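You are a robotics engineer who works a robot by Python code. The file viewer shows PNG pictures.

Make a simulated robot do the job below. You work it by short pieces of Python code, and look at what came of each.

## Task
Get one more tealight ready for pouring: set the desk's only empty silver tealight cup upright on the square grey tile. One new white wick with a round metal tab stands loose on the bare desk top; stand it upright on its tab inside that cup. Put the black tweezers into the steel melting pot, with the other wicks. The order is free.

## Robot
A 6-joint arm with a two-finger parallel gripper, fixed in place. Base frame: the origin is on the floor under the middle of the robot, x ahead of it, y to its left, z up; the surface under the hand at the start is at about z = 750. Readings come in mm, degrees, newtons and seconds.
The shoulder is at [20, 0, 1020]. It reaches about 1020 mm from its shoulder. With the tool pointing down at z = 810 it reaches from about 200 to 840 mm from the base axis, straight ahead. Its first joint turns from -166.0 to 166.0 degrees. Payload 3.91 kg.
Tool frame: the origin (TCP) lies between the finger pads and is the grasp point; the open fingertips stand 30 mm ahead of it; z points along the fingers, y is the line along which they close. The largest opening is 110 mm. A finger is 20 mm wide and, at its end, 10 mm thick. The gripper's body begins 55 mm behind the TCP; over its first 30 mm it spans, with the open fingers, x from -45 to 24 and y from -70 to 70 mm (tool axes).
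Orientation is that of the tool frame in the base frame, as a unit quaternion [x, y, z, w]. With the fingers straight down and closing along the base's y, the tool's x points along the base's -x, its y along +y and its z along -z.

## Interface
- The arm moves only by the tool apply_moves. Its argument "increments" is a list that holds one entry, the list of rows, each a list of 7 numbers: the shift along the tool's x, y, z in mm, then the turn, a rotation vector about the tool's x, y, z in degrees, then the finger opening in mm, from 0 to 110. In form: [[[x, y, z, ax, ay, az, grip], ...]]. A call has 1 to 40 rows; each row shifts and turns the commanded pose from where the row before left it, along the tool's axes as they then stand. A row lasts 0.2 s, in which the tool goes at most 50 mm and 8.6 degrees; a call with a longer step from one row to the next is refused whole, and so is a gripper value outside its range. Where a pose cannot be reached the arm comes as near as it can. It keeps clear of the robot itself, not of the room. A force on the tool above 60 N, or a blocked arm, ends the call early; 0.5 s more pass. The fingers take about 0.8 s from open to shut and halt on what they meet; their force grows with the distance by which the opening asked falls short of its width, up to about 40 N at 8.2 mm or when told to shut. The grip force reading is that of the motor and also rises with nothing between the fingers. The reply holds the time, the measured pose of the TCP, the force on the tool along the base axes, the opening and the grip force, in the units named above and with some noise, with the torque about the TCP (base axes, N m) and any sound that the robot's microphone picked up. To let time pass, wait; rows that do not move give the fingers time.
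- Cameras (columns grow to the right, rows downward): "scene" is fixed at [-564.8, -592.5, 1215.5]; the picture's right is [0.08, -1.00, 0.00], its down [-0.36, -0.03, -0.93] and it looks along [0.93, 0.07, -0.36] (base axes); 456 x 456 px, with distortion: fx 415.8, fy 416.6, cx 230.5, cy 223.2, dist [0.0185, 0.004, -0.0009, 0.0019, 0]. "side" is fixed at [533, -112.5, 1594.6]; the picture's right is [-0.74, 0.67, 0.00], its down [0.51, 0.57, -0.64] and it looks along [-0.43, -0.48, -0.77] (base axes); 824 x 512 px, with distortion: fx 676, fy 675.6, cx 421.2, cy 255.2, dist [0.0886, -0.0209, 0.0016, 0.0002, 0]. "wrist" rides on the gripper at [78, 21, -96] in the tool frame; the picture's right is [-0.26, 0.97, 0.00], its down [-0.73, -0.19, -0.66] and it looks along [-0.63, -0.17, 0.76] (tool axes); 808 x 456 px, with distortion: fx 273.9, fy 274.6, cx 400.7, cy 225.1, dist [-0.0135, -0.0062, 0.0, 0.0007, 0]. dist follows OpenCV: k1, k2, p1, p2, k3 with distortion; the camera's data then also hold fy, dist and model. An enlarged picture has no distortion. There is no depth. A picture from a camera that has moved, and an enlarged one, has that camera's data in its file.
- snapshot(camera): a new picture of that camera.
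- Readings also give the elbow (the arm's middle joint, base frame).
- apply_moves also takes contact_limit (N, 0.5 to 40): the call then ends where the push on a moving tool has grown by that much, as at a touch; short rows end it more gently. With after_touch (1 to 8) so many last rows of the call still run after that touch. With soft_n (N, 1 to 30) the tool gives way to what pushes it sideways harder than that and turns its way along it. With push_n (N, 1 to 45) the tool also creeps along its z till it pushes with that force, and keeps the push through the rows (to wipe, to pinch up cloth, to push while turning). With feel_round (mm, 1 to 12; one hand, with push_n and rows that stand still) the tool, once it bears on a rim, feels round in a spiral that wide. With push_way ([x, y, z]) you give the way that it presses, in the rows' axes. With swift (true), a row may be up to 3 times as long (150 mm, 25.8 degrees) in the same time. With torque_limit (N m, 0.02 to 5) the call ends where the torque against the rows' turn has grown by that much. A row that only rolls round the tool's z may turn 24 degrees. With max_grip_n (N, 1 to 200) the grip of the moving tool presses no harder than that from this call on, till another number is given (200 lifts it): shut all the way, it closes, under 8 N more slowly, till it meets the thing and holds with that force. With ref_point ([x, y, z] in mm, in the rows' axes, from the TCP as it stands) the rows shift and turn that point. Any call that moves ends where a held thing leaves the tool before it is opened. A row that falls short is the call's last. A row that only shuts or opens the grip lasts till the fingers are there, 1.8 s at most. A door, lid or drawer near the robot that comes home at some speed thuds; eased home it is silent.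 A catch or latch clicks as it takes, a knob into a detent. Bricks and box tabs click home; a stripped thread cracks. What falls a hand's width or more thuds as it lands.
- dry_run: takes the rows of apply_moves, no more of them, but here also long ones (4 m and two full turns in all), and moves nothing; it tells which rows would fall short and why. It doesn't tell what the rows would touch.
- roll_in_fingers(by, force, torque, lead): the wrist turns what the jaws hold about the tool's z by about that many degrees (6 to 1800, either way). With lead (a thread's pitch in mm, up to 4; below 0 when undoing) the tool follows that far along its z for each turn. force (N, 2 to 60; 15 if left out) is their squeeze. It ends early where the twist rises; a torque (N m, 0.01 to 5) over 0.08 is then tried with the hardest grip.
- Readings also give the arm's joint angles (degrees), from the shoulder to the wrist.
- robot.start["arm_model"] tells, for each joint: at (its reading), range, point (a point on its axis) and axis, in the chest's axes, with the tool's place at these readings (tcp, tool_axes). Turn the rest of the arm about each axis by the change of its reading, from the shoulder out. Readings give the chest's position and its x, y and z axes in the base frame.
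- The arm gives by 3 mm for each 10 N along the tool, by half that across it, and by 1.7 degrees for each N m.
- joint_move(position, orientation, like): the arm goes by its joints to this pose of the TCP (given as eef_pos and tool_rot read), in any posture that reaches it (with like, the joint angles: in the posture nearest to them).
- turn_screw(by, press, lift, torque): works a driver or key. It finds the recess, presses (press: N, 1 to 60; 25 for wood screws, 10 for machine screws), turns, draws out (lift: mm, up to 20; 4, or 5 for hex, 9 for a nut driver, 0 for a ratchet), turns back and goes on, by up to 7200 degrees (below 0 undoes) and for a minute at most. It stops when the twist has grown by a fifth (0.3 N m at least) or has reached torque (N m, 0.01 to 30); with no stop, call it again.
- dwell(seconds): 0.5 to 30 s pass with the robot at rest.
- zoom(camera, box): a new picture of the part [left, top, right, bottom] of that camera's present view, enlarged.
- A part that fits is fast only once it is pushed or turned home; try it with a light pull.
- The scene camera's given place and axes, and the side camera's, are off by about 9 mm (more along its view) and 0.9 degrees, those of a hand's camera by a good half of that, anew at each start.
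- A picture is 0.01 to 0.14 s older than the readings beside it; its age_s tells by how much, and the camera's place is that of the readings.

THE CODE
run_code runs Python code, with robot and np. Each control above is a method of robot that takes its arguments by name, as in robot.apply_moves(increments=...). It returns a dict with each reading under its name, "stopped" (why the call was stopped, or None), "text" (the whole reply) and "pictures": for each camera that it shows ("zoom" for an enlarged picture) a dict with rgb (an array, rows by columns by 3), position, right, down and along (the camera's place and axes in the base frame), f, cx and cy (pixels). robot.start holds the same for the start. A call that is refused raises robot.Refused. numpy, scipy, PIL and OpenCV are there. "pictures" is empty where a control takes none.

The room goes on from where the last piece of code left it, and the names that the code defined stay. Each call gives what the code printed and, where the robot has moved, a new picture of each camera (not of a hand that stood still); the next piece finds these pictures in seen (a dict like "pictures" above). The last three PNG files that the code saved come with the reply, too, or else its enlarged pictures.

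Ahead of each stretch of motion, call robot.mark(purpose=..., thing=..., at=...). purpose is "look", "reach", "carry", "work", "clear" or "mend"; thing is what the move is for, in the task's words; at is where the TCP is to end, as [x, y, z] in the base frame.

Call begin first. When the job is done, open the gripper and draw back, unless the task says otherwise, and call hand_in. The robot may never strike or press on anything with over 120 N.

Request:
begin()

```text
The code runs in /workdir/runs/start0.
time: 0.0
eef_pos: [140.3, -491.3, 1086.4]
tool_rot: [0.0, 1.0, -0.001, 0.0]
ft_force: [0.2, -0.6, 0.3]
wrist_torque: [0.04, 0.0, 0.0]
gripper_width: 110.1
gripper_force: 0.1
joint angles: [76.3, 21.4, 0.0, 83.2, 0.0, 75.4, -76.2]
elbow: [49.5, -121.9, 1421.7]
chest position: [-0.2, -0.5, 1019.7]
chest axes: [[1.0, 0.0, 0.0], [0.0, 1.0, 0.0], [0.0, 0.0, 1.0]]
at 0 s; pictures: scene, wrist, side
```

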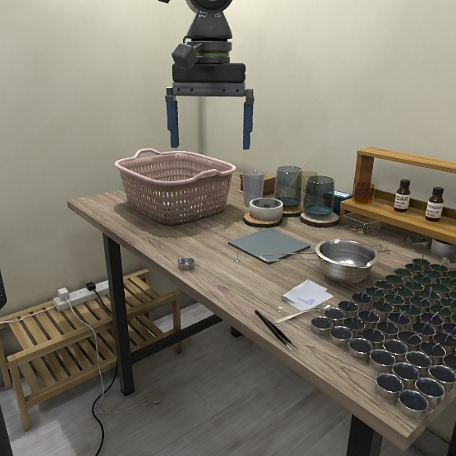

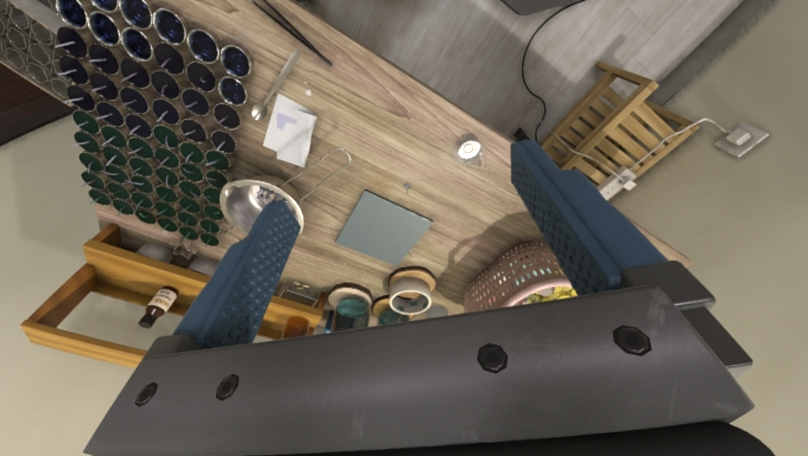

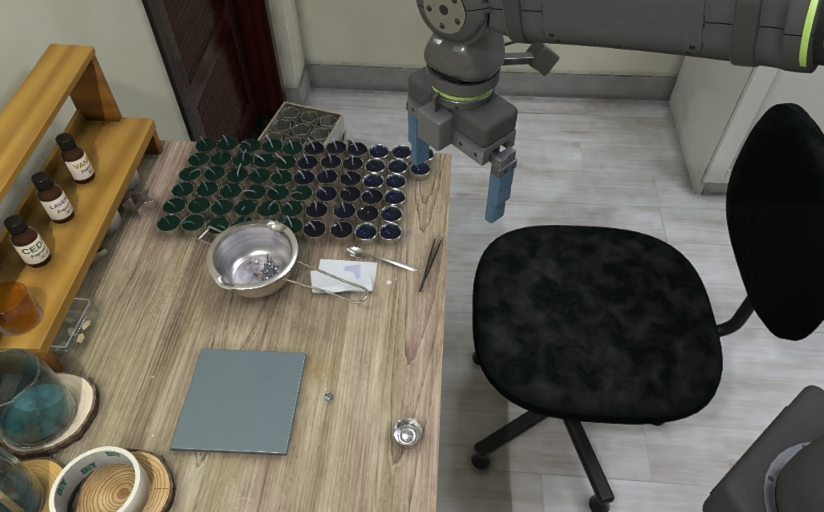

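```python
print(robot.start.keys())
print(robot.start['arm_model'])
for k,v in robot.start['pictures'].items():
    print(k,{a:b for a,b in v.items() if a!='rgb'})
z1=robot.zoom(camera='side',box=[300,360,440,470])
z2=robot.zoom(camera='side',box=[340,210,470,320])
z3=robot.zoom(camera='side',box=[190,200,330,320])
print({a:(b if a!='rgb' else b.shape) for a,b in z1['pictures']['zoom'].items()})
```

```text
dict_keys(['stopped', 'text', 'time', 'eef_pos', 'tool_rot', 'ft_force', 'wrist_torque', 'gripper_width', 'gripper_force', 'joint angles', 'elbow', 'chest position', 'chest axes', 'pictures', 'arm_model'])
{'at': [76.26, 21.42, 0.0, 83.17, -0.03, 75.38, -76.24], 'range': [[-164.0, 164.0], [-84.0, 118.0], [0.0, 0.0], [2.0, 152.0], [-164.0, 164.0], [-115.0, 115.0], [-172.0, 172.0]], 'point': [[20.0, 0.0, -170.0], [20.0, 0.0, 0.0], [30.9, -44.7, 117.3], [49.8, -121.9, 401.9], [77.4, -234.9, 340.7], [140.0, -490.5, 272.1], [140.0, -490.6, 202.1]], 'axis': [[0.0, 0.0, -1.0], [0.9714, 0.2376, 0.0], [0.0, 0.0, 0.0], [0.9714, 0.2376, 0.0], [0.2299, -0.94, -0.252], [0.9713, 0.2377, -0.0006], [-0.0005, -0.0005, -1.0]], 'slides': [False, False, False, False, False, False, False], 'tcp': [139.9, -490.6, 67.1], 'tool_axes': [[-1.0, 0.0001, 0.0005], [0.0001, 1.0, -0.0005], [-0.0005, -0.0005, -1.0]]}
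scene {'position': array([-564.8, -592.5, 1215.5]), 'right': array([ 0.0783, -0.9969,  0.    ]), 'down': array([-0.3582, -0.0281, -0.9332]), 'along': array([ 0.9304,  0.0731, -0.3593]), 'f': 415.8, 'cx': 230.5, 'cy': 223.2, 'fy': 416.6, 'dist': array([ 0.0185,  0.004 , -0.0009,  0.0019,  0.    ]), 'model': 'radial', 'age_s': 0.127}
wrist {'position': array([  62.1, -469.1, 1182.2]), 'right': array([ 0.2574,  0.9663, -0.0016]), 'down': array([ 0.7306, -0.1935,  0.6547]), 'along': array([ 0.6324, -0.1696, -0.7558]), 'f': 273.9, 'cx': 400.7, 'cy': 225.1, 'fy': 274.6, 'dist': array([-0.0135, -0.0062,  0.    ,  0.0007,  0.    ]), 'model': 'radial', 'age_s': 0.12}
side {'position': array([ 533. , -112.5, 1594.6]), 'right': array([-0.7439,  0.6683,  0.    ]), 'down': array([ 0.5137,  0.5718, -0.6397]), 'along': array([-0.4275, -0.4758, -0.7687]), 'f': 676.0, 'cx': 421.2, 'cy': 255.2, 'fy': 675.6, 'dist': array([ 0.0886, -0.0209,  0.0016,  0.0002,  0.    ]), 'model': 'radial', 'age_s': 0.13}
{'position': array([ 533. , -112.5, 1594.6]), 'right': array([-0.7439,  0.6683,  0.    ]), 'down': array([ 0.5137,  0.5718, -0.6397]), 'along': array([-0.4275, -0.4758, -0.7687]), 'f': 3183.4, 'cx': 651.8, 'cy': -491.1, 'age_s': 0.13, 'rgb': (511, 824, 3)}
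at 0 s; pictures: 002_zoom.png, 003_zoom.png, 004_zoom.png
```

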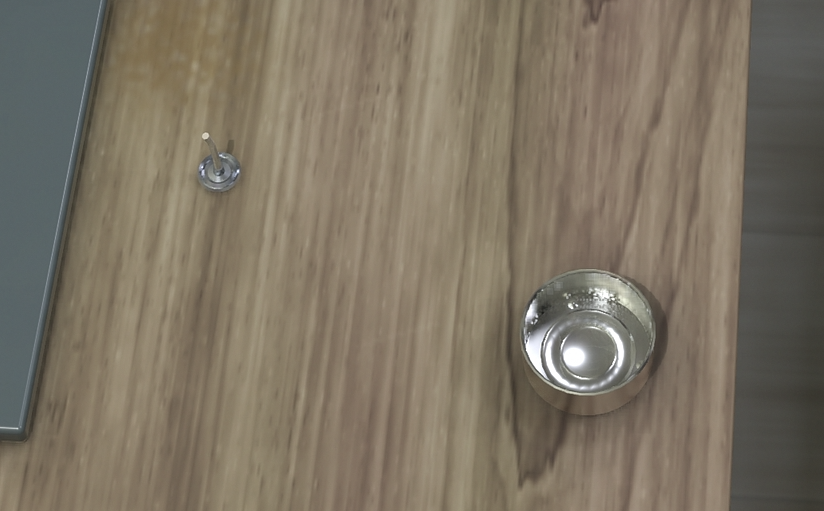

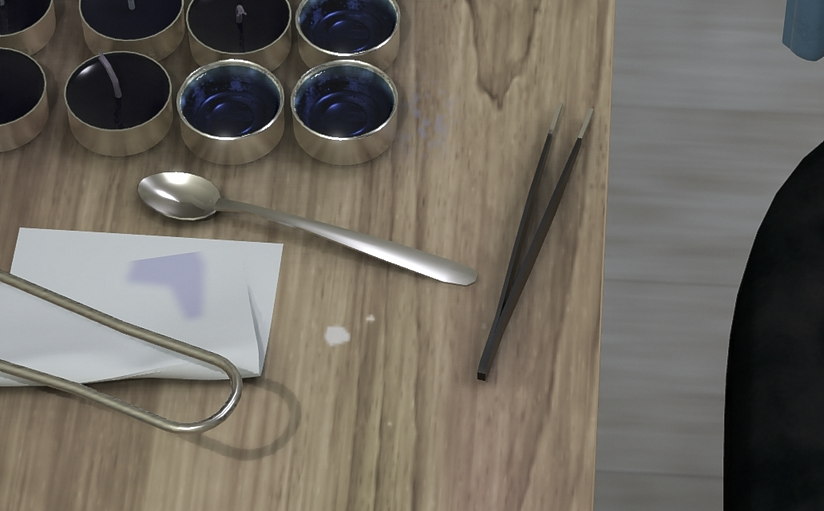

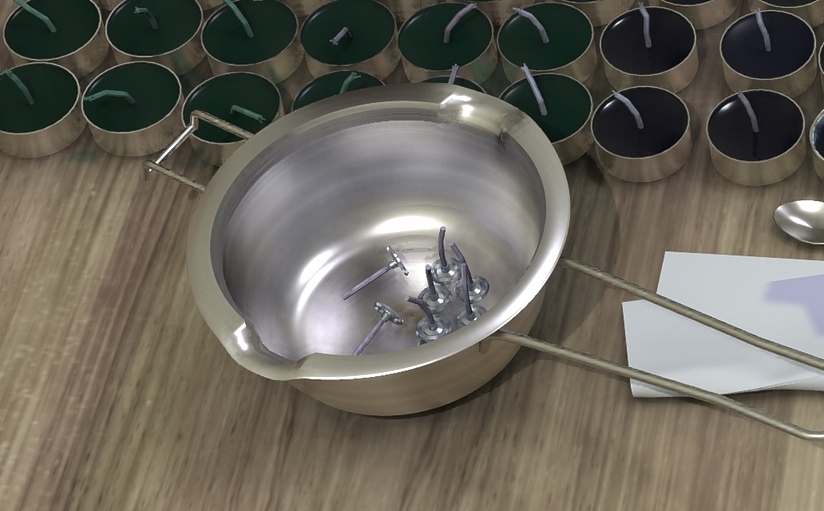

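```python
s1=robot.zoom(camera='scene',box=[170,225,250,305])
s2=robot.zoom(camera='scene',box=[240,280,320,360])
s3=robot.zoom(camera='scene',box=[295,215,385,305])
for s in (z1,z2,z3,s1,s2,s3): print({a:(b if a!='rgb' else b.shape) for a,b in s['pictures']['zoom'].items() if a in('f','cx','cy','rgb')})
```

```text
{'f': 3183.4, 'cx': 651.8, 'cy': -491.1, 'rgb': (511, 824, 3)}
{'f': 3139.5, 'cx': 487.0, 'cy': 210.1, 'rgb': (511, 824, 3)}
{'f': 2883.8, 'cx': 1094.5, 'cy': 235.3, 'rgb': (511, 824, 3)}
{'f': 2369.0, 'cx': 344.7, 'cy': -9.9, 'rgb': (456, 456, 3)}
{'f': 2373.8, 'cx': -54.0, 'cy': -322.9, 'rgb': (456, 456, 3)}
{'f': 2113.5, 'cx': -326.4, 'cy': 41.6, 'rgb': (456, 456, 3)}
at 0 s; pictures: 005_zoom.png, 006_zoom.png, 007_zoom.png
```

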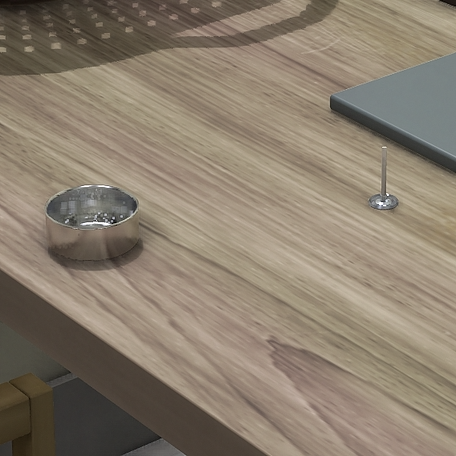

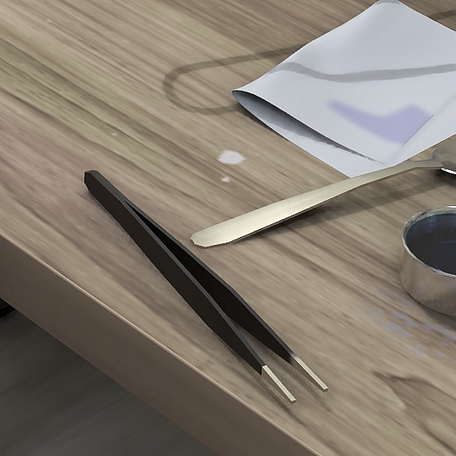

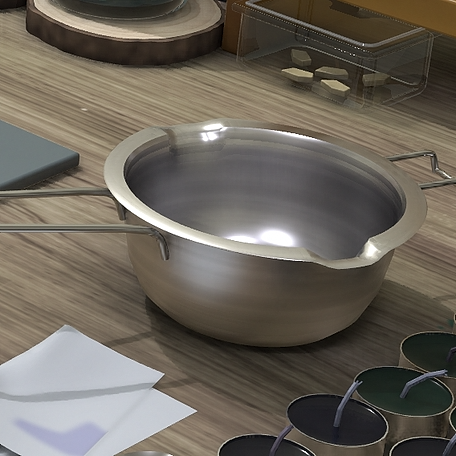

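```python
w1=robot.zoom(camera='wrist',box=[375,125,510,205])
w2=robot.zoom(camera='wrist',box=[225,0,365,80])
w3=robot.zoom(camera='wrist',box=[205,140,445,275])
for s in (w1,w2,w3): print({a:(b if a!='rgb' else b.shape) for a,b in s['pictures']['zoom'].items()})
```

```text
{'position': array([  62.1, -469.1, 1182.2]), 'right': array([ 0.2574,  0.9663, -0.0016]), 'down': array([ 0.7306, -0.1935,  0.6547]), 'along': array([ 0.6324, -0.1696, -0.7558]), 'f': 1554.9, 'cx': 165.8, 'cy': 569.2, 'age_s': 0.12, 'rgb': (455, 808, 3)}
{'position': array([  62.1, -469.1, 1182.2]), 'right': array([ 0.2574,  0.9663, -0.0016]), 'down': array([ 0.7306, -0.1935,  0.6547]), 'along': array([ 0.6324, -0.1696, -0.7558]), 'f': 1471.3, 'cx': 984.5, 'cy': 1236.1, 'age_s': 0.12, 'rgb': (455, 808, 3)}
{'position': array([  62.1, -469.1, 1182.2]), 'right': array([ 0.2574,  0.9663, -0.0016]), 'down': array([ 0.7306, -0.1935,  0.6547]), 'along': array([ 0.6324, -0.1696, -0.7558]), 'f': 912.8, 'cx': 660.2, 'cy': 286.9, 'age_s': 0.12, 'rgb': (455, 808, 3)}
at 0 s; pictures: 008_zoom.png, 009_zoom.png, 010_zoom.png
```

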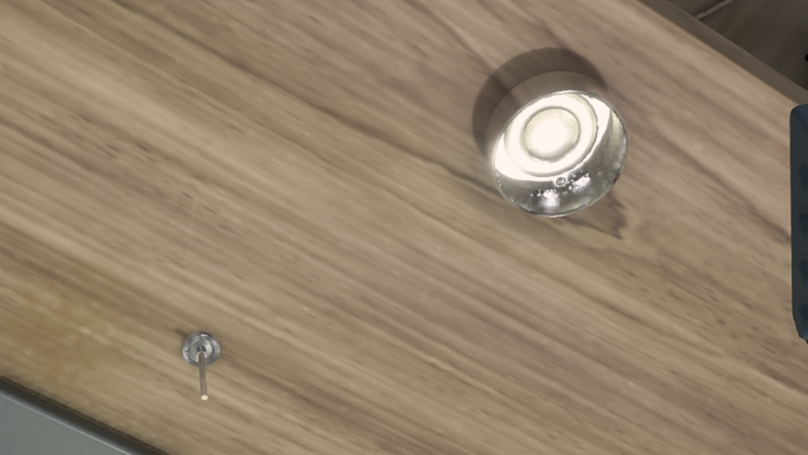

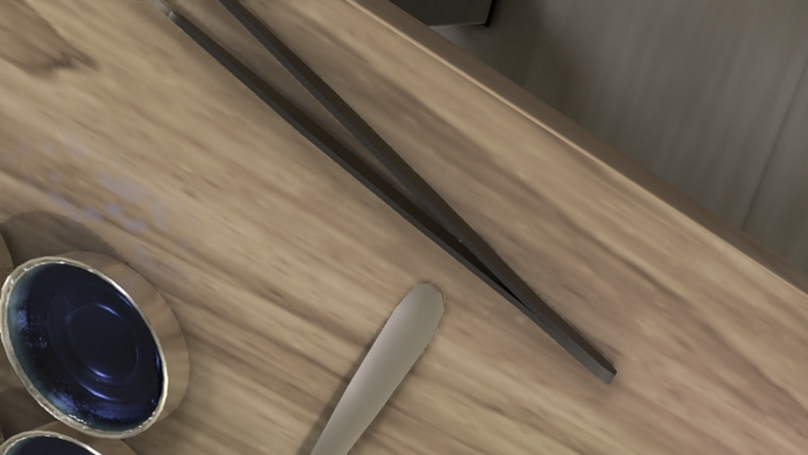

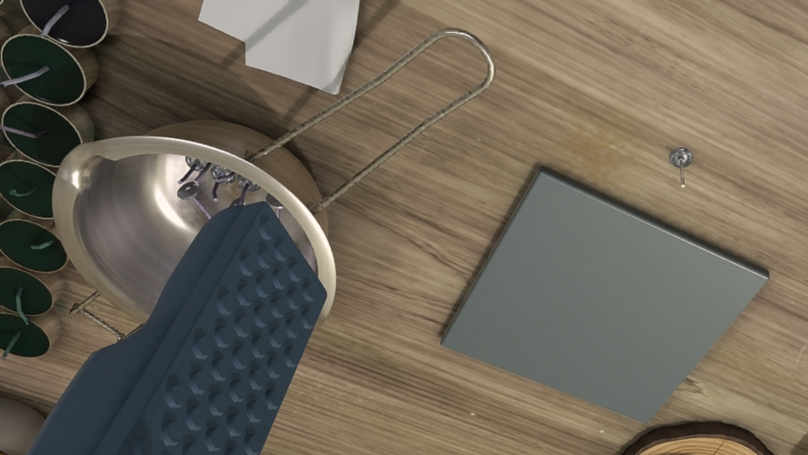

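```python
z4=robot.zoom(camera='side',box=[160,335,340,465])
s4=robot.zoom(camera='scene',box=[220,200,320,300])
import cv2
from scipy.spatial.transform import Rotation as Rot
from scipy.optimize import least_squares
def Z(r): return r['pictures']['zoom']
def ray(p,uv):
    fx=p['f'];fy=p.get('fy',fx)
    if 'dist' in p:
        K=np.array([[fx,0,p['cx']],[0,fy,p['cy']],[0,0,1.]])
        x,y=cv2.undistortPoints(np.array([[uv]],float),K,np.array(p['dist'],float))[0,0]
    else: x,y=(uv[0]-p['cx'])/fx,(uv[1]-p['cy'])/fy
    d=x*np.array(p['right'])+y*np.array(p['down'])+np.array(p['along'])
    return np.array(p['position'],float),d/np.linalg.norm(d)
def onz(p,uv,z):
    o,d=ray(p,uv);return o+d*(z-o[2])/d[2]
def tri(obs):
    A=np.zeros((3,3));b=np.zeros(3);rs=[ray(p,uv) for p,uv in obs]
    for o,d in rs:
        M=np.eye(3)-np.outer(d,d);A+=M;b+=M@o
    X=np.linalg.solve(A,b)
    return X,[round(float(np.linalg.norm(np.cross(X-o,d))),1) for o,d in rs]
np.set_printoptions(precision=2,suppress=True)
pts={
'wick_base':[(Z(z1),(219,172)),(Z(s1),(383,201)),(Z(w1),(201,349))],
'wick_top':[(Z(z1),(205.5,135.5)),(Z(s1),(384.5,147)),(Z(w1),(204.5,397))],
'cup_rim':[(Z(z1),(588,332)),(Z(s1),(93.5,206)),(Z(w1),(559,153))],
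'tw_end':[(Z(z2),(482,374)),(Z(s2),(89,172)),(Z(w2),(610,380))],
'tw_tipA':[(Z(z2),(562,104)),(Z(s2),(326,388))],
'tw_tipB':[(Z(z2),(591,109)),(Z(s2),(294,400))],
'spoon_end':[(Z(z2),(477,278)),(Z(s2),(193,241)),(Z(w2),(431,285))],
}
for k,o in pts.items(): print(k,*tri(o),[onz(p,uv,750) for p,uv in o])
```

```text
wick_base [ 330.06 -530.31  767.47] [6.7, 10.6, 5.9] [array([ 327.59, -531.6 ,  750.  ]), array([ 382.01, -535.17,  750.  ]), array([ 334.47, -530.38,  750.  ])]
wick_top [ 331.92 -530.34  791.43] [6.8, 11.0, 5.9] [array([ 323.32, -543.9 ,  750.  ]), array([ 438.91, -532.26,  750.  ]), array([ 353.19, -533.86,  750.  ])]
cup_rim [ 286.45 -415.88  781.9 ] [6.5, 10.3, 7.8] [array([ 280.04, -421.14,  750.  ]), array([ 366.99, -407.86,  750.  ]), array([ 295.  , -410.38,  750.  ])]
tw_end [ 118.36 -580.32  769.09] [7.0, 8.5, 4.8] [array([ 112.33, -583.2 ,  750.  ]), array([ 158.37, -586.46,  750.  ]), array([ 116.02, -584.33,  750.  ])]
tw_tipA [  19.01 -652.74  765.01] [7.1, 7.1] [array([   9.98, -654.21,  750.  ]), array([  44.18, -661.66,  750.  ])]
tw_tipB [  13.12 -643.48  765.06] [6.6, 6.6] [array([   3.86, -645.47,  750.  ]), array([  37.64, -651.53,  750.  ])]
spoon_end [  89.3  -614.98  763.51] [7.2, 8.4, 4.8] [array([  86.14, -614.99,  750.  ]), array([ 119.01, -622.39,  750.  ]), array([  85.31, -618.75,  750.  ])]
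at 0 s; pictures: 011_zoom.png, 012_zoom.png
```

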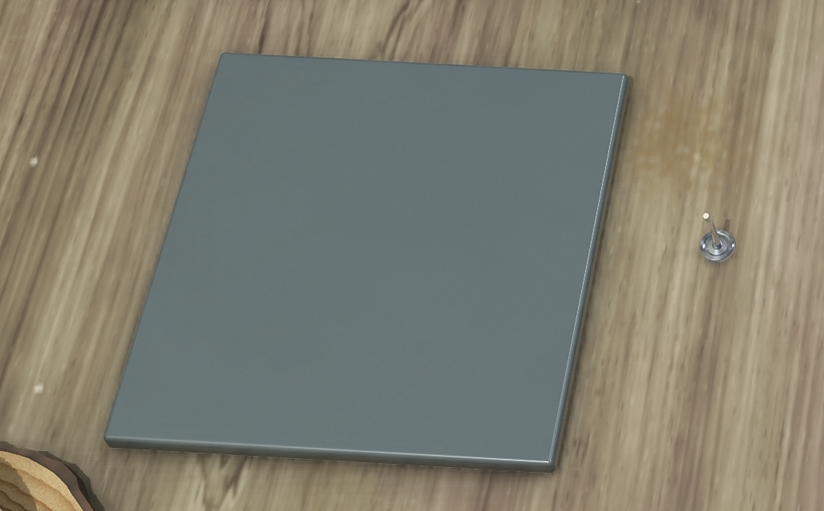

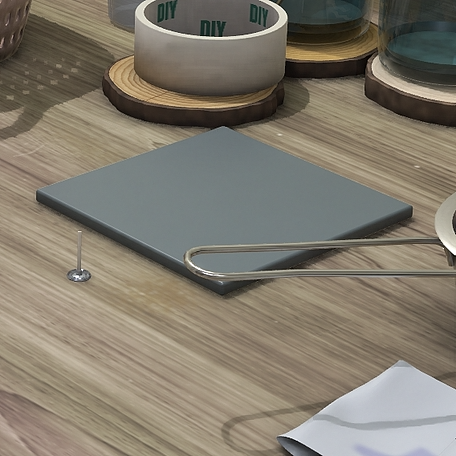

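```python
f1=robot.zoom(camera='scene',box=[155,70,265,160])
f2=robot.zoom(camera='side',box=[395,110,535,230])
f3=robot.zoom(camera='wrist',box=[230,110,600,290])
print(robot.start['eef_pos'],robot.start['tool_rot'])
```

```text
[140.3, -491.3, 1086.4] [0.0, 1.0, -0.001, 0.0]
at 0 s; pictures: 013_zoom.png, 014_zoom.png, 015_zoom.png
```

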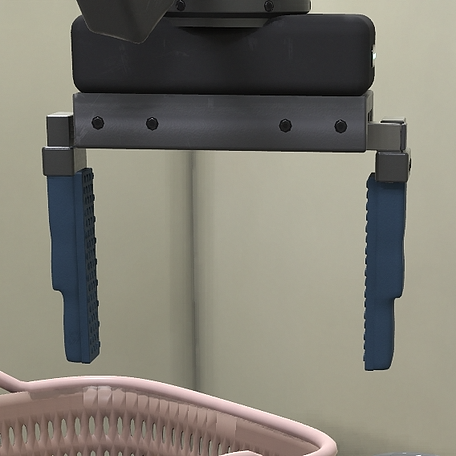

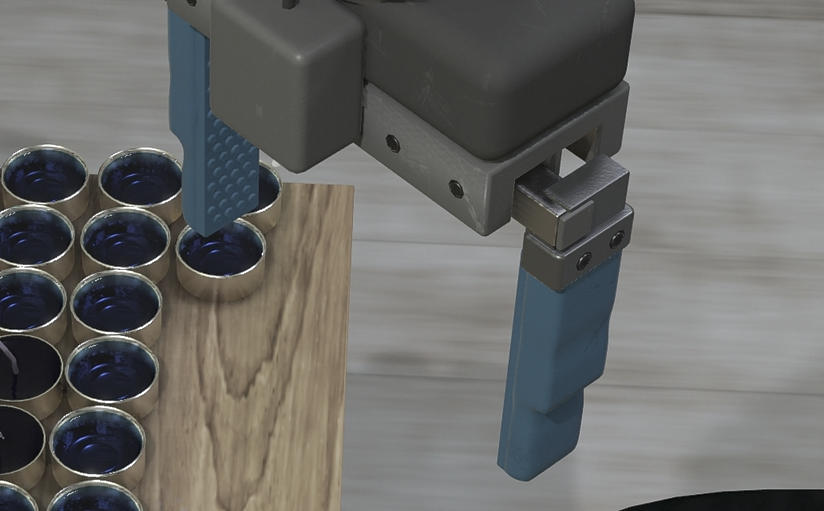

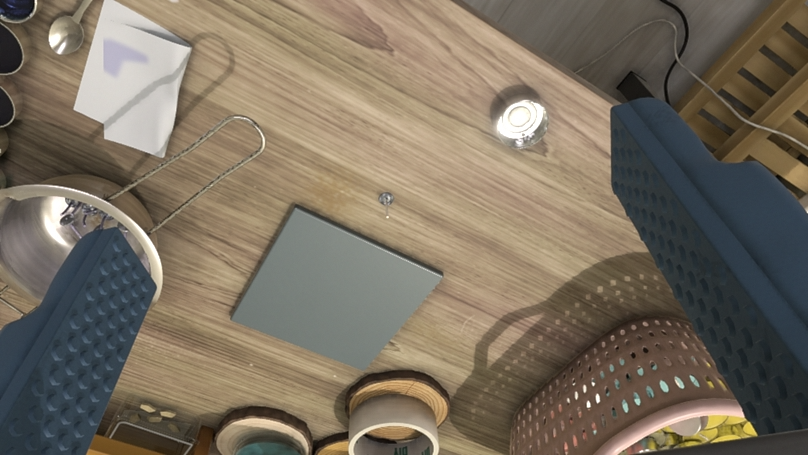

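```python
from PIL import Image, ImageDraw
def proj(p,X):
    X=np.atleast_2d(X).astype(float)-np.array(p['position'])
    x=X@p['right']/(X@p['along']);y=X@p['down']/(X@p['along'])
    if 'dist' in p:
        k1,k2,p1,p2,k3=p['dist'];r2=x*x+y*y;k=1+k1*r2+k2*r2**2
        x,y=x*k+2*p1*x*y+p2*(r2+2*x*x),y*k+p1*(r2+2*y*y)+2*p2*x*y
    return np.c_[p['f']*x+p['cx'],p.get('fy',p['f'])*y+p['cy']]
P0=np.array(robot.start['eef_pos']);R0=Rot.from_quat(robot.start['tool_rot']).as_matrix()
def draw(p,polys,name,scale=1):
    im=Image.fromarray(np.array(p['rgb']).astype(np.uint8))
    if scale!=1: im=im.resize((im.width*scale,im.height*scale),Image.BICUBIC)
    d=ImageDraw.Draw(im)
    for pl in polys:
        uv=(proj(p,pl)+.5)*scale-.5
        if len(uv)>1: d.line([tuple(a) for a in uv],fill=(255,0,0))
        else: d.ellipse([uv[0,0]-2,uv[0,1]-2,uv[0,0]+2,uv[0,1]+2],outline=(255,0,0))
    im.save(name)
def fingers(P,R,w):
    out=[]
    for s in(1,-1):
        q=np.array([[10,s*w/2,30],[-10,s*w/2,30],[-10,s*(w/2+10),30],[10,s*(w/2+10),30],[10,s*w/2,30],[10,s*w/2,-30],[-10,s*w/2,-30],[-10,s*w/2,30]])
        out.append(P+q@R.T)
    return out
for i,f in enumerate((f1,f2,f3)): draw(Z(f),fingers(P0,R0,110),f'o{i}.png',2)
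```

```text
at 0 s; pictures: o0.png, o1.png, o2.png
```

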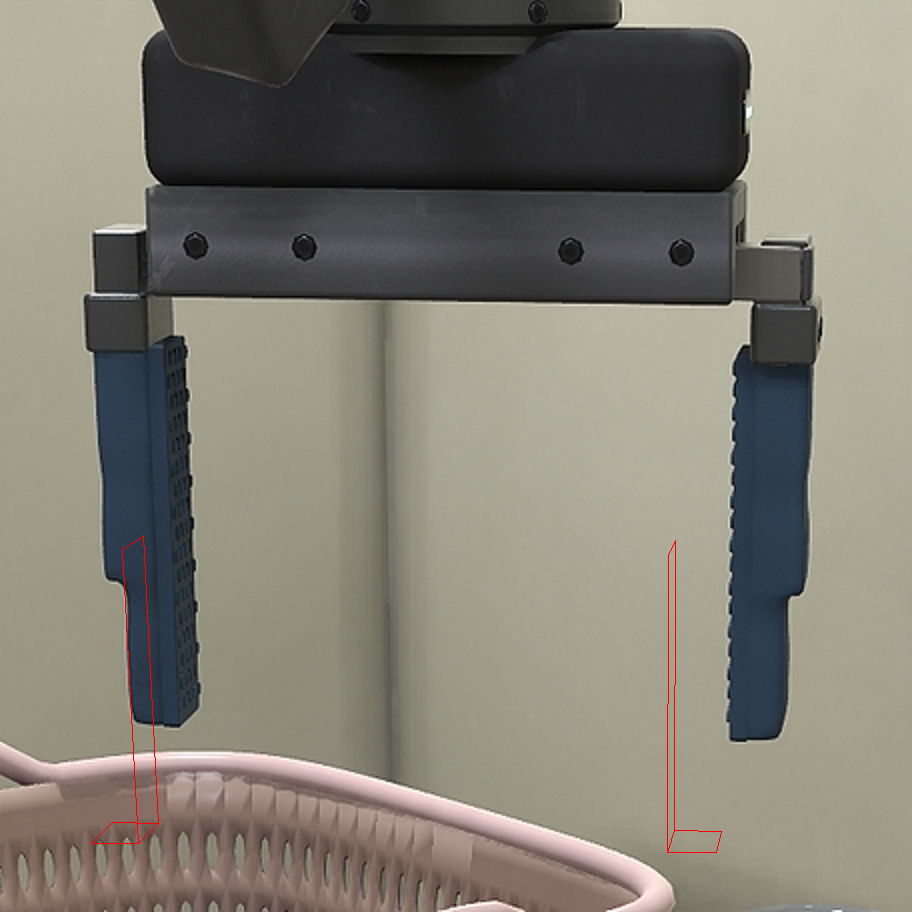

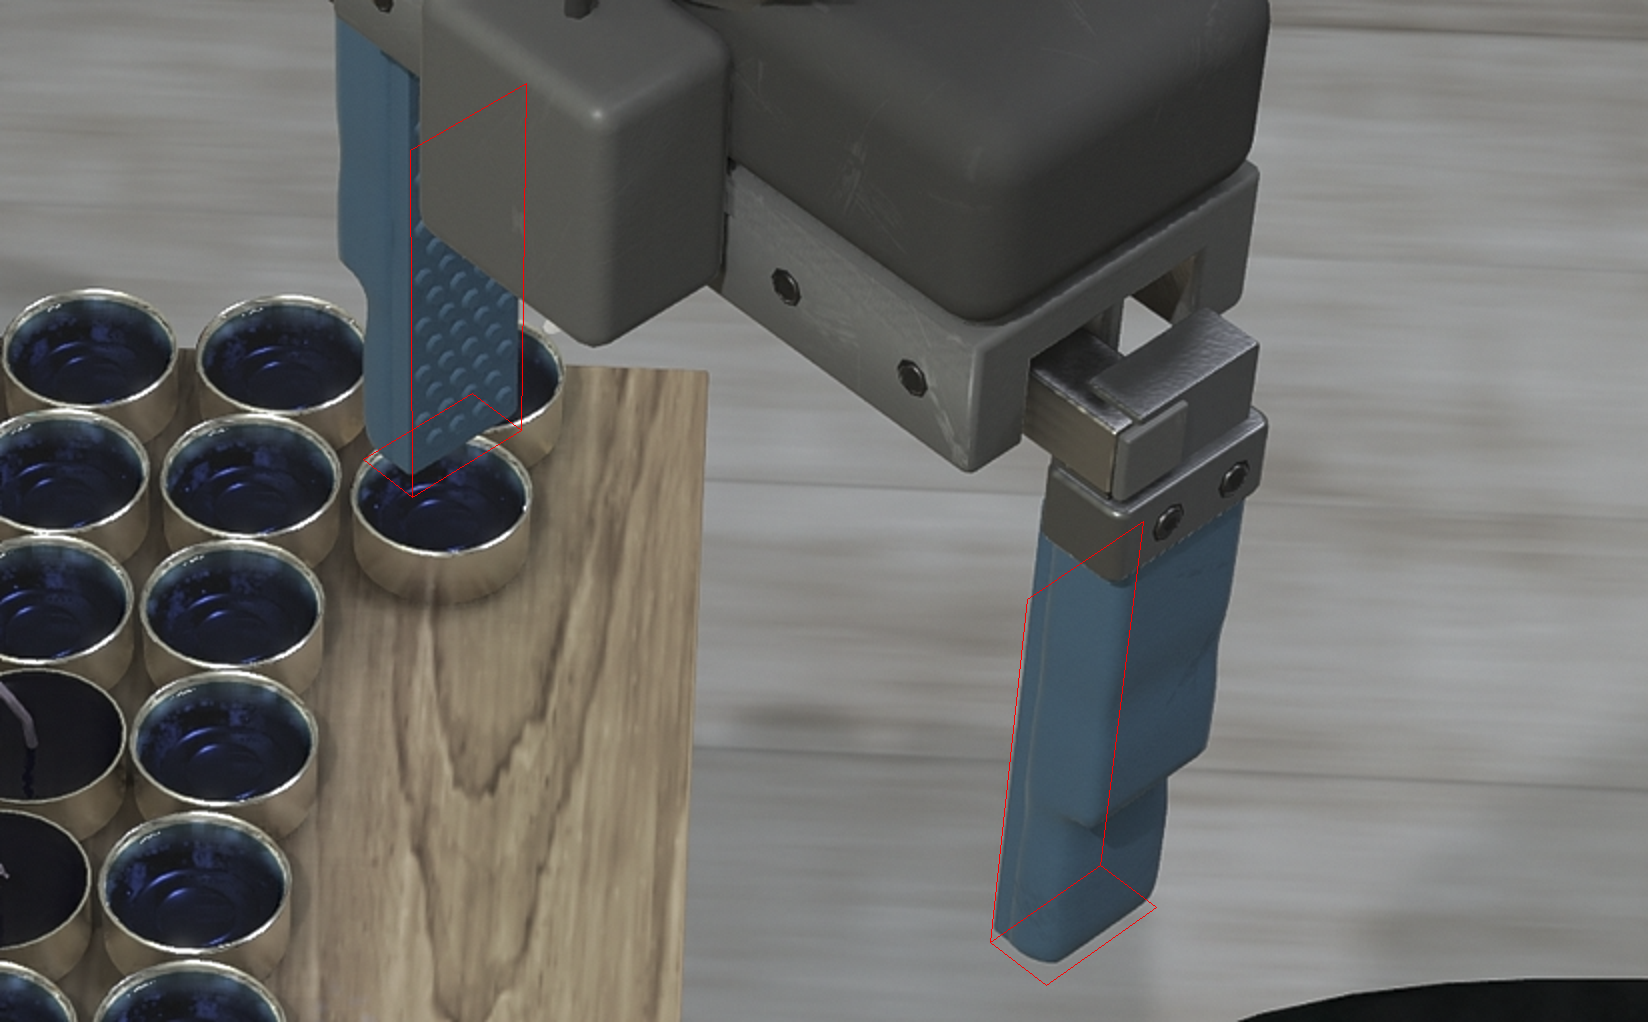

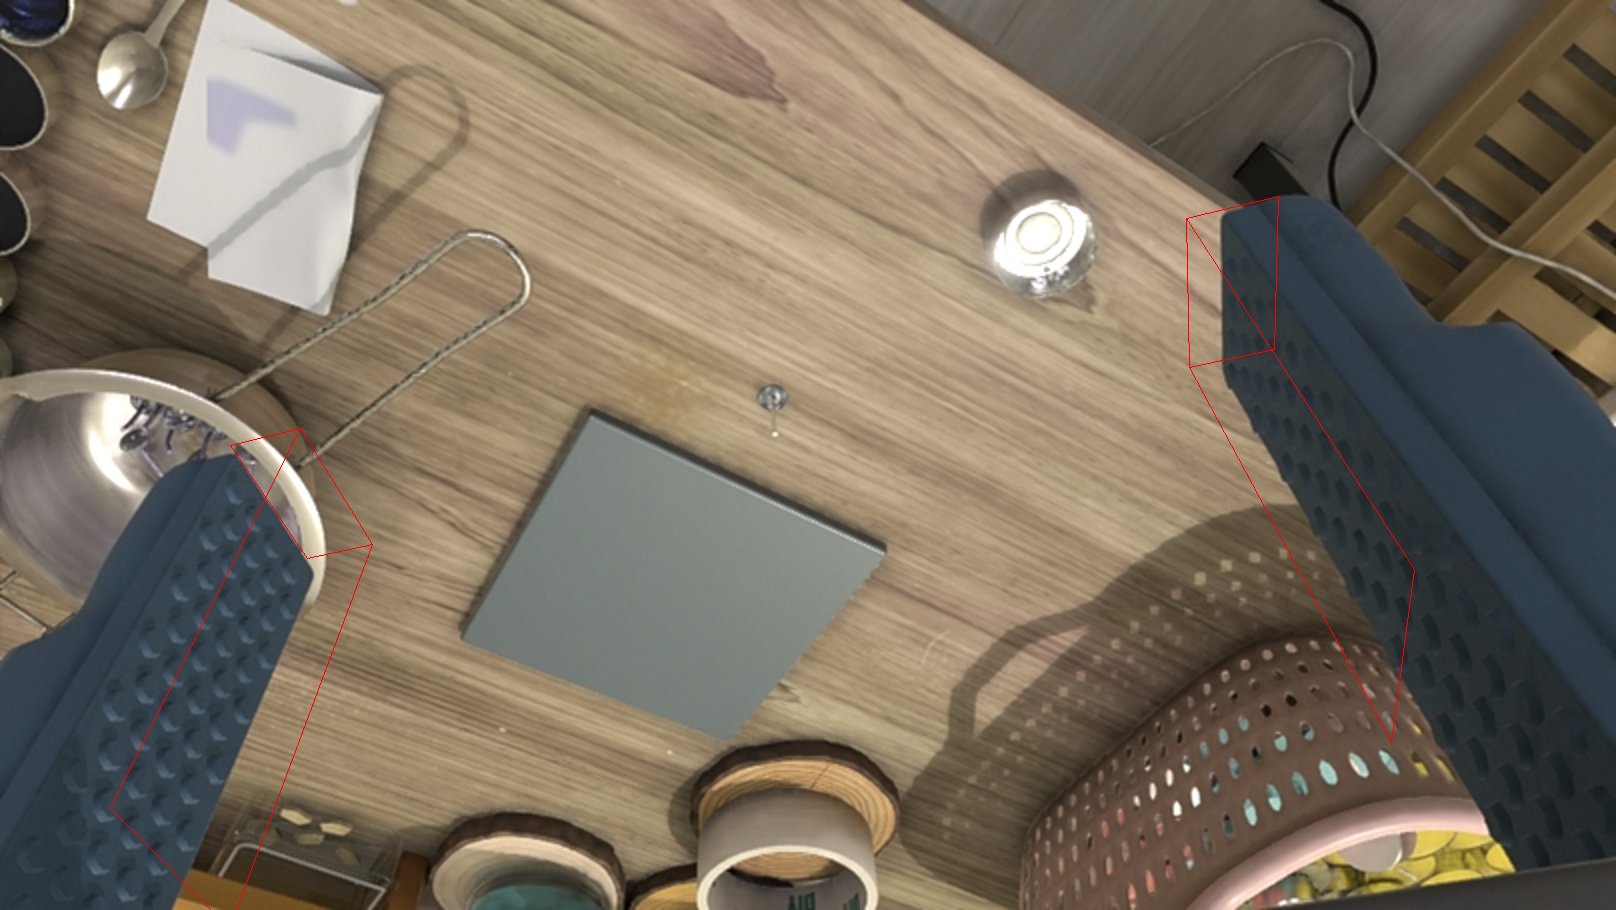

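```python
# camera model: each picture is tagged with camera name and (for wrist) tool pose
def camR(p):
    M=np.c_[p['right'],p['down'],p['along']];U,_,Vt=np.linalg.svd(M);return U@Vt
def corr(p,c):
    R=camR(p);q=dict(p);q['position']=np.array(p['position'])+R@c[:3]
    R2=R@Rot.from_rotvec(np.radians(c[3:6])).as_matrix()
    q['right'],q['down'],q['along']=R2.T
    return q
W0=robot.start['pictures']['wrist']
h=lambda u,v:((u+.5)/2-.5,(v+.5)/2-.5)
OBS=[] # (name,cam,pic,uv)
cams={id(Z(r)):n for n,rs in dict(side=[z1,z2,z3,z4,f2],scene=[s1,s2,s3,s4,f1],wrist=[w1,w2,w3,f3]).items() for r in rs}
cams[id(W0)]='wrist'
pts.update({
'tileA':[(Z(z4),(627,74)),(Z(s4),(222,286)),(Z(w3),(541,169))],
'tileB':[(Z(z4),(552,462)),(Z(s4),(36,193)),(Z(w3),(770,274))],
'tileC':[(Z(z4),(105,437)),(Z(s4),(224,125)),(Z(w3),(650,422))],
'tileD':[(Z(z4),(222,53)),(Z(s4),(413,207)),(Z(w3),(442,344))],
'paperA':[(Z(z2),(20,228)),(Z(z3),(665,252)),(Z(s3),(197,411)),(Z(w3),(198,20))],
'paperB':[(Z(z3),(632,396)),(Z(s3),(67,324)),(Z(w3),(337,94))],
'paperC':[(Z(z3),(623,303)),(Z(s3),(165,374)),(Z(w3),(246,65))],
'drop':[(Z(z2),(337,335)),(Z(s2),(231,157))],
'dot1':[(Z(z4),(33.5,161)),(Z(w3),(472.5,414))],
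'dot2':[(Z(z4),(38,388)),(Z(w3),(602.5,431.5))],
})
for k,o in pts.items():
    for p,uv in o: OBS.append((k,cams[id(p)],p,uv))
# gripper features: function of g=(w0,xh,zt, sx,sy1,sy2,sz)
GOB=[]
def tip(sx,sy,w): return lambda g:np.array([sx*g[1],sy*(w/2+g[0]),g[2]])
def scr(sx,sy,i): return lambda g:np.array([sx*g[3],sy*g[3+i],g[6]])
for fn,p,uv,sg in [
 (tip(1,1,110),Z(f1),h(178,726),2),(tip(1,-1,110),Z(f1),h(730,741),2),
 (tip(-1,-1,110),Z(f2),h(411,476),3),(tip(1,-1,110),Z(f2),h(517,415),3),(tip(-1,1,110),Z(f2),h(995,932),3),
 (tip(1,-1,110),Z(f3),h(234,453),2),(tip(-1,-1,110),Z(f3),h(316,572),2),(tip(1,1,110),Z(f3),h(1221,211),2),(tip(-1,1,110),Z(f3),h(1223,378),2),
 (scr(1,1,2),Z(f1),h(196,244),1),(scr(1,1,1),Z(f1),h(304,246),1),(scr(1,-1,1),Z(f1),h(570,250),1),(scr(1,-1,2),Z(f1),h(681,252),1),
 (scr(-1,1,1),Z(f2),h(786,287),2),(scr(-1,1,2),Z(f2),h(912,377),2),
 (scr(1,1,2),W0,(632,340),1.5),(scr(1,1,1),W0,(492,357.5),1.5),(scr(1,-1,1),W0,(227,386),1.5),(scr(1,-1,2),W0,(146,394),1.5)]:
    GOB.append((fn,cams[id(p)],p,uv,sg,P0,R0))
CI={'scene':0,'side':1,'wrist':2}
def BA(OBS,GOB,desk,verbose=True):
    names=sorted({o[0] for o in OBS});ix={n:i for i,n in enumerate(names)}
    X0=np.array([tri([(o[2],o[3]) for o in OBS if o[0]==n])[0] for n in names])
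    g0=np.array([1,10,30,17,27,49,-67.])
    x0=np.r_[np.zeros(18),g0,750,X0.ravel()]
    def res(x):
        C=x[:18].reshape(3,6);g=x[18:25];zd=x[25];X=x[26:].reshape(-1,3);r=[]
        for n,c,p,uv in OBS: r+=list((proj(corr(p,C[CI[c]]),X[ix[n]])[0]-uv)/1.5)
        for fn,c,p,uv,sg,P,R in GOB: r+=list((proj(corr(p,C[CI[c]]),P+R@fn(g))[0]-uv)/sg)
        for i in range(3): r+=list(C[i]/np.array([6,6,11,.6,.6,.6])/(1 if i<2 else .6))
        r+=list((g-g0)/np.array([1,1,1,10,10,10,10]))
        for n,hh in desk.items(): r.append((X[ix[n],2]-zd-hh)/.5)
        r.append((zd-750)/10)
        return np.array(r)
    s=least_squares(res,x0);x=s.x
    sd=np.sqrt(np.diag(np.linalg.inv(s.jac.T@s.jac)))
    if verbose:
        print('cost',s.cost,len(s.fun));print(x[:18].reshape(3,6));print(sd[:18].reshape(3,6));print('g',x[18:25],'desk',x[25],sd[25])
        for n in names: print(n,x[26:].reshape(-1,3)[ix[n]],sd[26:].reshape(-1,3)[ix[n]])
        print(np.round(s.fun,1))
    return x[:18].reshape(3,6),x[18:25],x[25],{n:x[26:].reshape(-1,3)[ix[n]] for n in names}
desk={'drop':0,'dot1':0,'dot2':0,'wick_base':1}
C,g,zd,X=BA(OBS,GOB,desk)
```

```text
cost 23.855667643422873 162
[[-3.01 10.03 10.1  -0.83 -0.53 -0.78]
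 [ 0.94  3.76 -5.92  0.11 -0.06 -0.47]
 [ 2.53 -1.81 11.7   0.53 -0.17  0.19]]
[[2.06 2.39 6.09 0.16 0.16 0.11]
 [1.97 1.81 6.64 0.12 0.14 0.15]
 [0.31 0.73 1.39 0.14 0.14 0.13]]
g [  1.38   9.93  29.36  23.97  25.38  46.27 -65.89] desk 748.5574964339581 2.984304775631594
cup_rim [ 285.13 -412.8   762.7 ] [1.58 1.04 2.87]
dot1 [ 493.24 -718.01  748.58] [3.25 2.49 3.02]
dot2 [ 533.61 -637.09  748.66] [3.56 1.99 3.03]
drop [ 139.19 -626.88  748.55] [1.02 1.41 2.97]
paperA [ 192.47 -736.22  748.85] [1.17 2.27 3.02]
paperB [ 244.08 -686.28  755.26] [1.38 1.91 2.98]
paperC [ 219.37 -726.34  749.28] [1.29 2.21 3.03]
spoon_end [  87.2  -613.54  749.64] [1.   1.29 2.96]
tileA [ 313.89 -602.6   754.99] [1.8  1.38 3.  ]
tileB [ 418.92 -496.98  754.58] [2.6  1.14 3.07]
tileC [ 525.21 -601.24  756.94] [3.48 1.73 3.17]
tileD [ 420.41 -707.92  755.74] [2.66 2.26 3.1 ]
tw_end [ 116.45 -578.75  754.37] [0.89 1.04 2.92]
tw_tipA [  13.43 -651.48  753.38] [1.47 1.6  2.96]
tw_tipB [   7.26 -642.24  753.42] [1.5  1.54 2.96]
wick_base [ 329.61 -527.81  749.43] [1.89 0.98 2.99]
wick_top [ 331.56 -527.76  773.62] [1.88 0.96 2.81]
[-0.  -0.2  0.6 -0.3  0.6 -0.2 -0.1  0.   0.3 -0.4  0.2 -0.4 -0.6 -0.4
 -0.6  0.4  0.3 -0.  -0.6  0.5 -0.2 -0.5 -0.2 -0.6 -0.3 -0.2 -0.3  0.1
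  0.4  0.3  0.4 -0.2  0.5 -0.3  0.1  0.3  0.1  0.4  0.6  0.5  0.5 -0.1
 -0.4  0.6  0.8  0.6  0.8 -0.5 -0.7  0.4  0.2  0.2 -0.7  0.2 -1.2  0.7
  0.2  0.3  0.  -0.1 -0.5  0.2  0.1  0.4  0.5  0.2  0.7 -0.4  0.   0.2
 -1.5 -2.  -2.   1.6  0.7  0.3 -0.   0.2  0.  -0.2 -0.2 -0.2  0.3  0.2
  0.3 -0.2 -0.2 -0.2  0.4 -0.5 -0.2  0.1 -0.  -0.6  0.3  0.3  0.1  0.2
  0.2  0.2  0.5 -0.4  0.1  0.1  0.1 -0.4  0.1  0.6  0.1  0.3  0.  -0.7
 -0.4  0.2 -0.1  0.   0.2 -0.   0.  -0.2 -0.1 -0.1 -0.2  0.2 -0.2 -0.1
  0.   0.   0.2  0.4 -0.  -0.1 -0.5  1.7  0.9 -1.4 -0.9 -1.3  0.2  0.6
 -0.5  0.2 -0.1 -0.8  0.7 -0.5  1.8  1.5 -0.5  0.5  0.4 -0.1 -0.6  0.7
 -0.2 -0.3  0.1 -0.   0.1  0.2 -0.3 -0.1]
at 0 s; pictures: none, as the robot has not moved
```

```python
def cp(p,cam): return corr(p,C[CI[cam]])
def fitcirc(obs,x0):
    def r(x):
        return [np.linalg.norm(onz(p,uv,x[2])[:2]-x[:2])-x[3] for p,uvs in obs for uv in uvs]
    s=least_squares(r,x0);return s.x,np.round(s.fun,1)
pz=cp(Z(z3),'side');ps=cp(Z(s3),'scene');pw=cp(Z(w3),'wrist')
print('outer',fitcirc([(pz,[(187,250),(206,187),(250,138),(330,97),(400,84),(545,135),(570,205),(555,270),(500,329),(430,363),(360,378)]),(ps,[(104,170),(125,139),(300,131),(390,160),(427,205),(410,238),(250,255),(160,228)]),(pw,[(160,137),(250,161),(312,213),(336,275)])],[200,-780,805,70]))
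print('inner',fitcirc([(pz,[(222,250),(250,180),(310,137),(400,116),(545,205),(530,262),(480,315),(400,349)]),(ps,[(124,175),(406,205),(250,243),(170,220)])],[200,-780,805,60]))
for n,uv in dict(a=(447,272),b=(474,288),c=(434,297),d=(472,316),e=(433,329),lie1=(397,262),lie1e=(345,296),lie2=(388,314),lie2e=(355,354)).items(): print(n,onz(pz,uv,753))
w=cp(W0,'wrist');sc=cp(robot.start['pictures']['scene'],'scene')
print('basket',[onz(w,uv,750) for uv in[(467,295),(490,262),(540,242)]])
print([onz(sc,uv,750) for uv in[(128,203),(165,225),(225,210)]])
r=robot.snapshot(camera='side');print(r.keys(),r['text'])
z5=robot.zoom(camera='side',box=[225,240,295,290])
```

```text
outer (array([ 284.8 , -770.81,  806.73,   68.02]), array([-0.1,  0.2,  0.4,  0.2,  0.6,  0.6, -0.9, -0.1, -0.2, -0.5,  0.7,
       -0.2,  1.3, -2. ,  0.9, -0.9, -0.2,  0.2, -0.4, -0.5,  0.6,  0.1,
       -0. ]))
inner (array([ 285.26, -769.44,  805.9 ,   56.61]), array([-0.4, -0.1, -1.3, -2. ,  1.2,  0. , -0.6, -0.6,  1.1,  3.6, -0.8,
       -0.2]))
a [ 261.69 -779.68  753.  ]
b [ 258.39 -766.47  753.  ]
c [ 272.03 -772.72  753.  ]
d [ 266.43 -755.74  753.  ]
e [ 280.71 -760.12  753.  ]
lie1 [ 273.15 -796.25  753.  ]
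lie1e [ 296.73 -795.08  753.  ]
lie2 [ 289.35 -777.16  753.  ]
lie2e [ 308.69 -769.19  753.  ]
basket [array([ 688.07, -459.37,  750.  ]), array([ 574.84, -394.75,  750.  ]), array([ 538.4 , -287.57,  750.  ])]
[array([ 700.73, -137.77,  750.  ]), array([ 526.86, -303.79,  750.  ]), array([ 671.78, -462.21,  750.  ])]
dict_keys(['stopped', 'text', 'taken', 'pictures']) taken
at 0 s; pictures: 017_zoom.png
```

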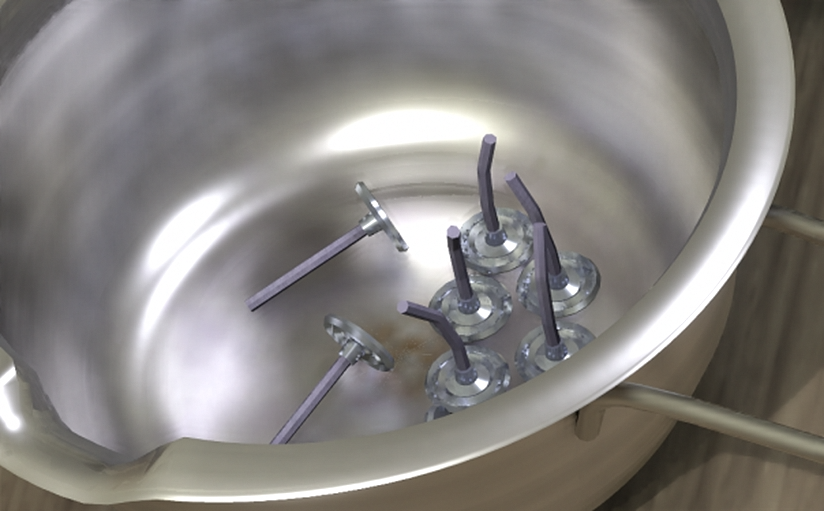

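```python
from scipy.spatial.transform import Slerp
RD=Rot.from_quat([0,1,0,0])
st={'P':np.array(robot.start['eef_pos']),'R':Rot.from_quat(robot.start['tool_rot']),'g':110.}
def blend(wps,rad):
    wps=[np.array(w,float) for w in wps];out=[wps[0]]
    for i in range(1,len(wps)-1):
        a,b,c=wps[i-1:i+2];la=np.linalg.norm(a-b);lc=np.linalg.norm(c-b)
        ra=min(rad,la*(.5 if i>1 else .8));rc=min(rad,lc*(.5 if i<len(wps)-2 else .8))
        p=b+(a-b)*ra/la;q=b+(c-b)*rc/lc
        for t in np.linspace(0,1,25): out.append((1-t)**2*p+2*t*(1-t)*b+t*t*q)
    out.append(wps[-1]);return np.array(out)
def sm(t): t=np.clip(t,0,1);return t*t*(3-2*t)
def plan(wps,R=None,g=None,n=12,rad=80,rspan=(0,1),gspan=(0,1),frm=None):
    s0=frm or st
    R=R if R is not None else s0['R'];g=s0['g'] if g is None else g
    pl=blend([s0['P']]+list(wps),rad);L=np.r_[0,np.cumsum(np.linalg.norm(np.diff(pl,axis=0),axis=1))]
    sl=Slerp([0,1],Rot.concatenate([s0['R'],R]))
    rows=[];P,Rc=s0['P'],s0['R'];poses=[]
    for i in range(1,n+1):
        s=sm(i/n);Pn=np.array([np.interp(s*L[-1],L,pl[:,k]) for k in range(3)])
        Rn=sl(float(np.clip((s-rspan[0])/(rspan[1]-rspan[0]),0,1)))
        gn=s0['g']+(g-s0['g'])*np.clip((s-gspan[0])/(gspan[1]-gspan[0]),0,1)
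        rows.append([*map(float,Rc.inv().apply(Pn-P)),*map(float,np.degrees((Rc.inv()*Rn).as_rotvec())),float(gn)])
        P,Rc=Pn,Rn;poses.append((P,Rc))
    return rows,{'P':P,'R':Rc,'g':g},poses
LOG=[]
def go(wps,R=None,g=None,n=12,rad=80,rspan=(0,1),gspan=(0,1),**kw):
    rows,e,_=plan(wps,R,g,n,rad,rspan,gspan)
    r=robot.apply_moves(increments=[rows],**kw);st.update(e);LOG.append((dict(e),r))
    if r['stopped']: st['P']=np.array(r['eef_pos']);st['R']=Rot.from_quat(r['tool_rot'])
    print('aim',e['P']);print(r['text']);return r
rows,e,_=plan([[285,-413,920],[285,-413,820]],RD,60,14,rad=200,gspan=(0,.8))
print(np.abs(np.array(rows)[:,:3]).max(),robot.dry_run(increments=[rows])['text'])
robot.mark(purpose='reach',thing='empty silver tealight cup',at=[285,-413,783])
r=go([[285,-413,920],[285,-413,820]],RD,60,14,rad=200,gspan=(0,.8))
```

```text
28.46889867935232 every row is in reach
aim [ 285. -413.  820.]
time: 3.3
eef_pos: [284.3, -411.0, 820.7]
tool_rot: [0.0, 1.0, 0.001, 0.002]
ft_force: [0.1, -0.5, -1.1]
wrist_torque: [0.04, 0.01, 0.01]
gripper_width: 59.9
gripper_force: 0.0
joint angles: [57.4, 41.8, 0.0, 98.6, 0.3, 39.5, -57.5]
elbow: [159.3, -216.5, 1352.1]
joints allow a turn about the tool's z of: [230.0, -110.0]
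chest position: [-0.2, -0.5, 1019.7]
chest axes: [[1.0, 0.0, 0.0], [0.0, 1.0, 0.0], [0.0, 0.0, 1.0]]
at 3 s; pictures: scene, wrist, side
```

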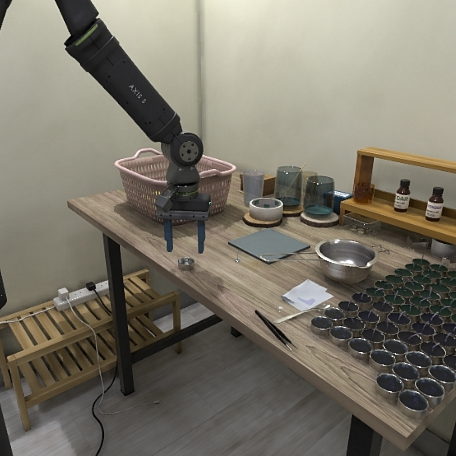

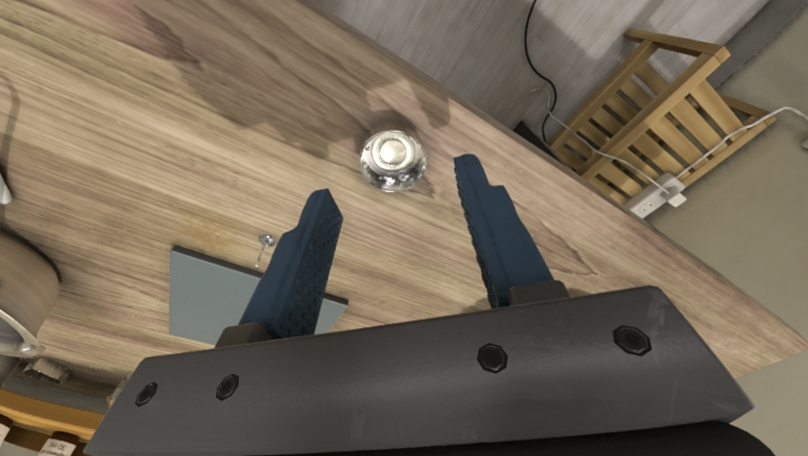

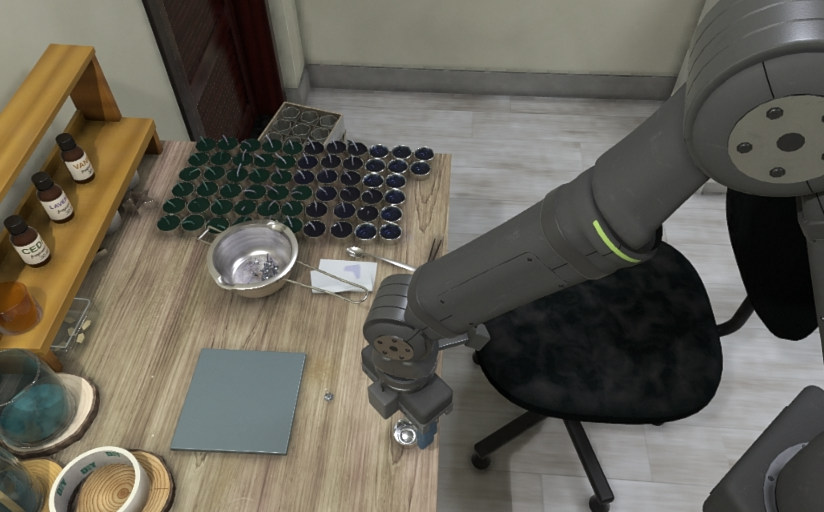

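```python
P1=np.array(r['eef_pos']);R1=Rot.from_quat(r['tool_rot']).as_matrix()
W1=seen['wrist']
a1=robot.zoom(camera='wrist',box=[300,110,500,230])
a2=robot.zoom(camera='wrist',box=[155,220,365,345])
a3=robot.zoom(camera='scene',box=[148,200,224,276])
for p in (W1,Z(a1),Z(a2),r['pictures'].get('wrist',W1)): print(p['position'],p['along'],p['right'])
print(R0.T@(W0['position']-P0),R1.T@(W1['position']-P1))
```

```text
[ 206.3 -390.8  916. ] [ 0.64 -0.17 -0.75] [0.26 0.97 0.  ]
[ 206.3 -390.8  916. ] [ 0.64 -0.17 -0.75] [0.26 0.97 0.  ]
[ 206.3 -390.8  916. ] [ 0.64 -0.17 -0.75] [0.26 0.97 0.  ]
[ 206.3 -390.8  916. ] [ 0.64 -0.17 -0.75] [0.26 0.97 0.  ]
[ 78.2   22.01 -95.84] [ 77.62  20.39 -95.57]
at 3 s; pictures: 021_zoom.png, 022_zoom.png, 023_zoom.png
```

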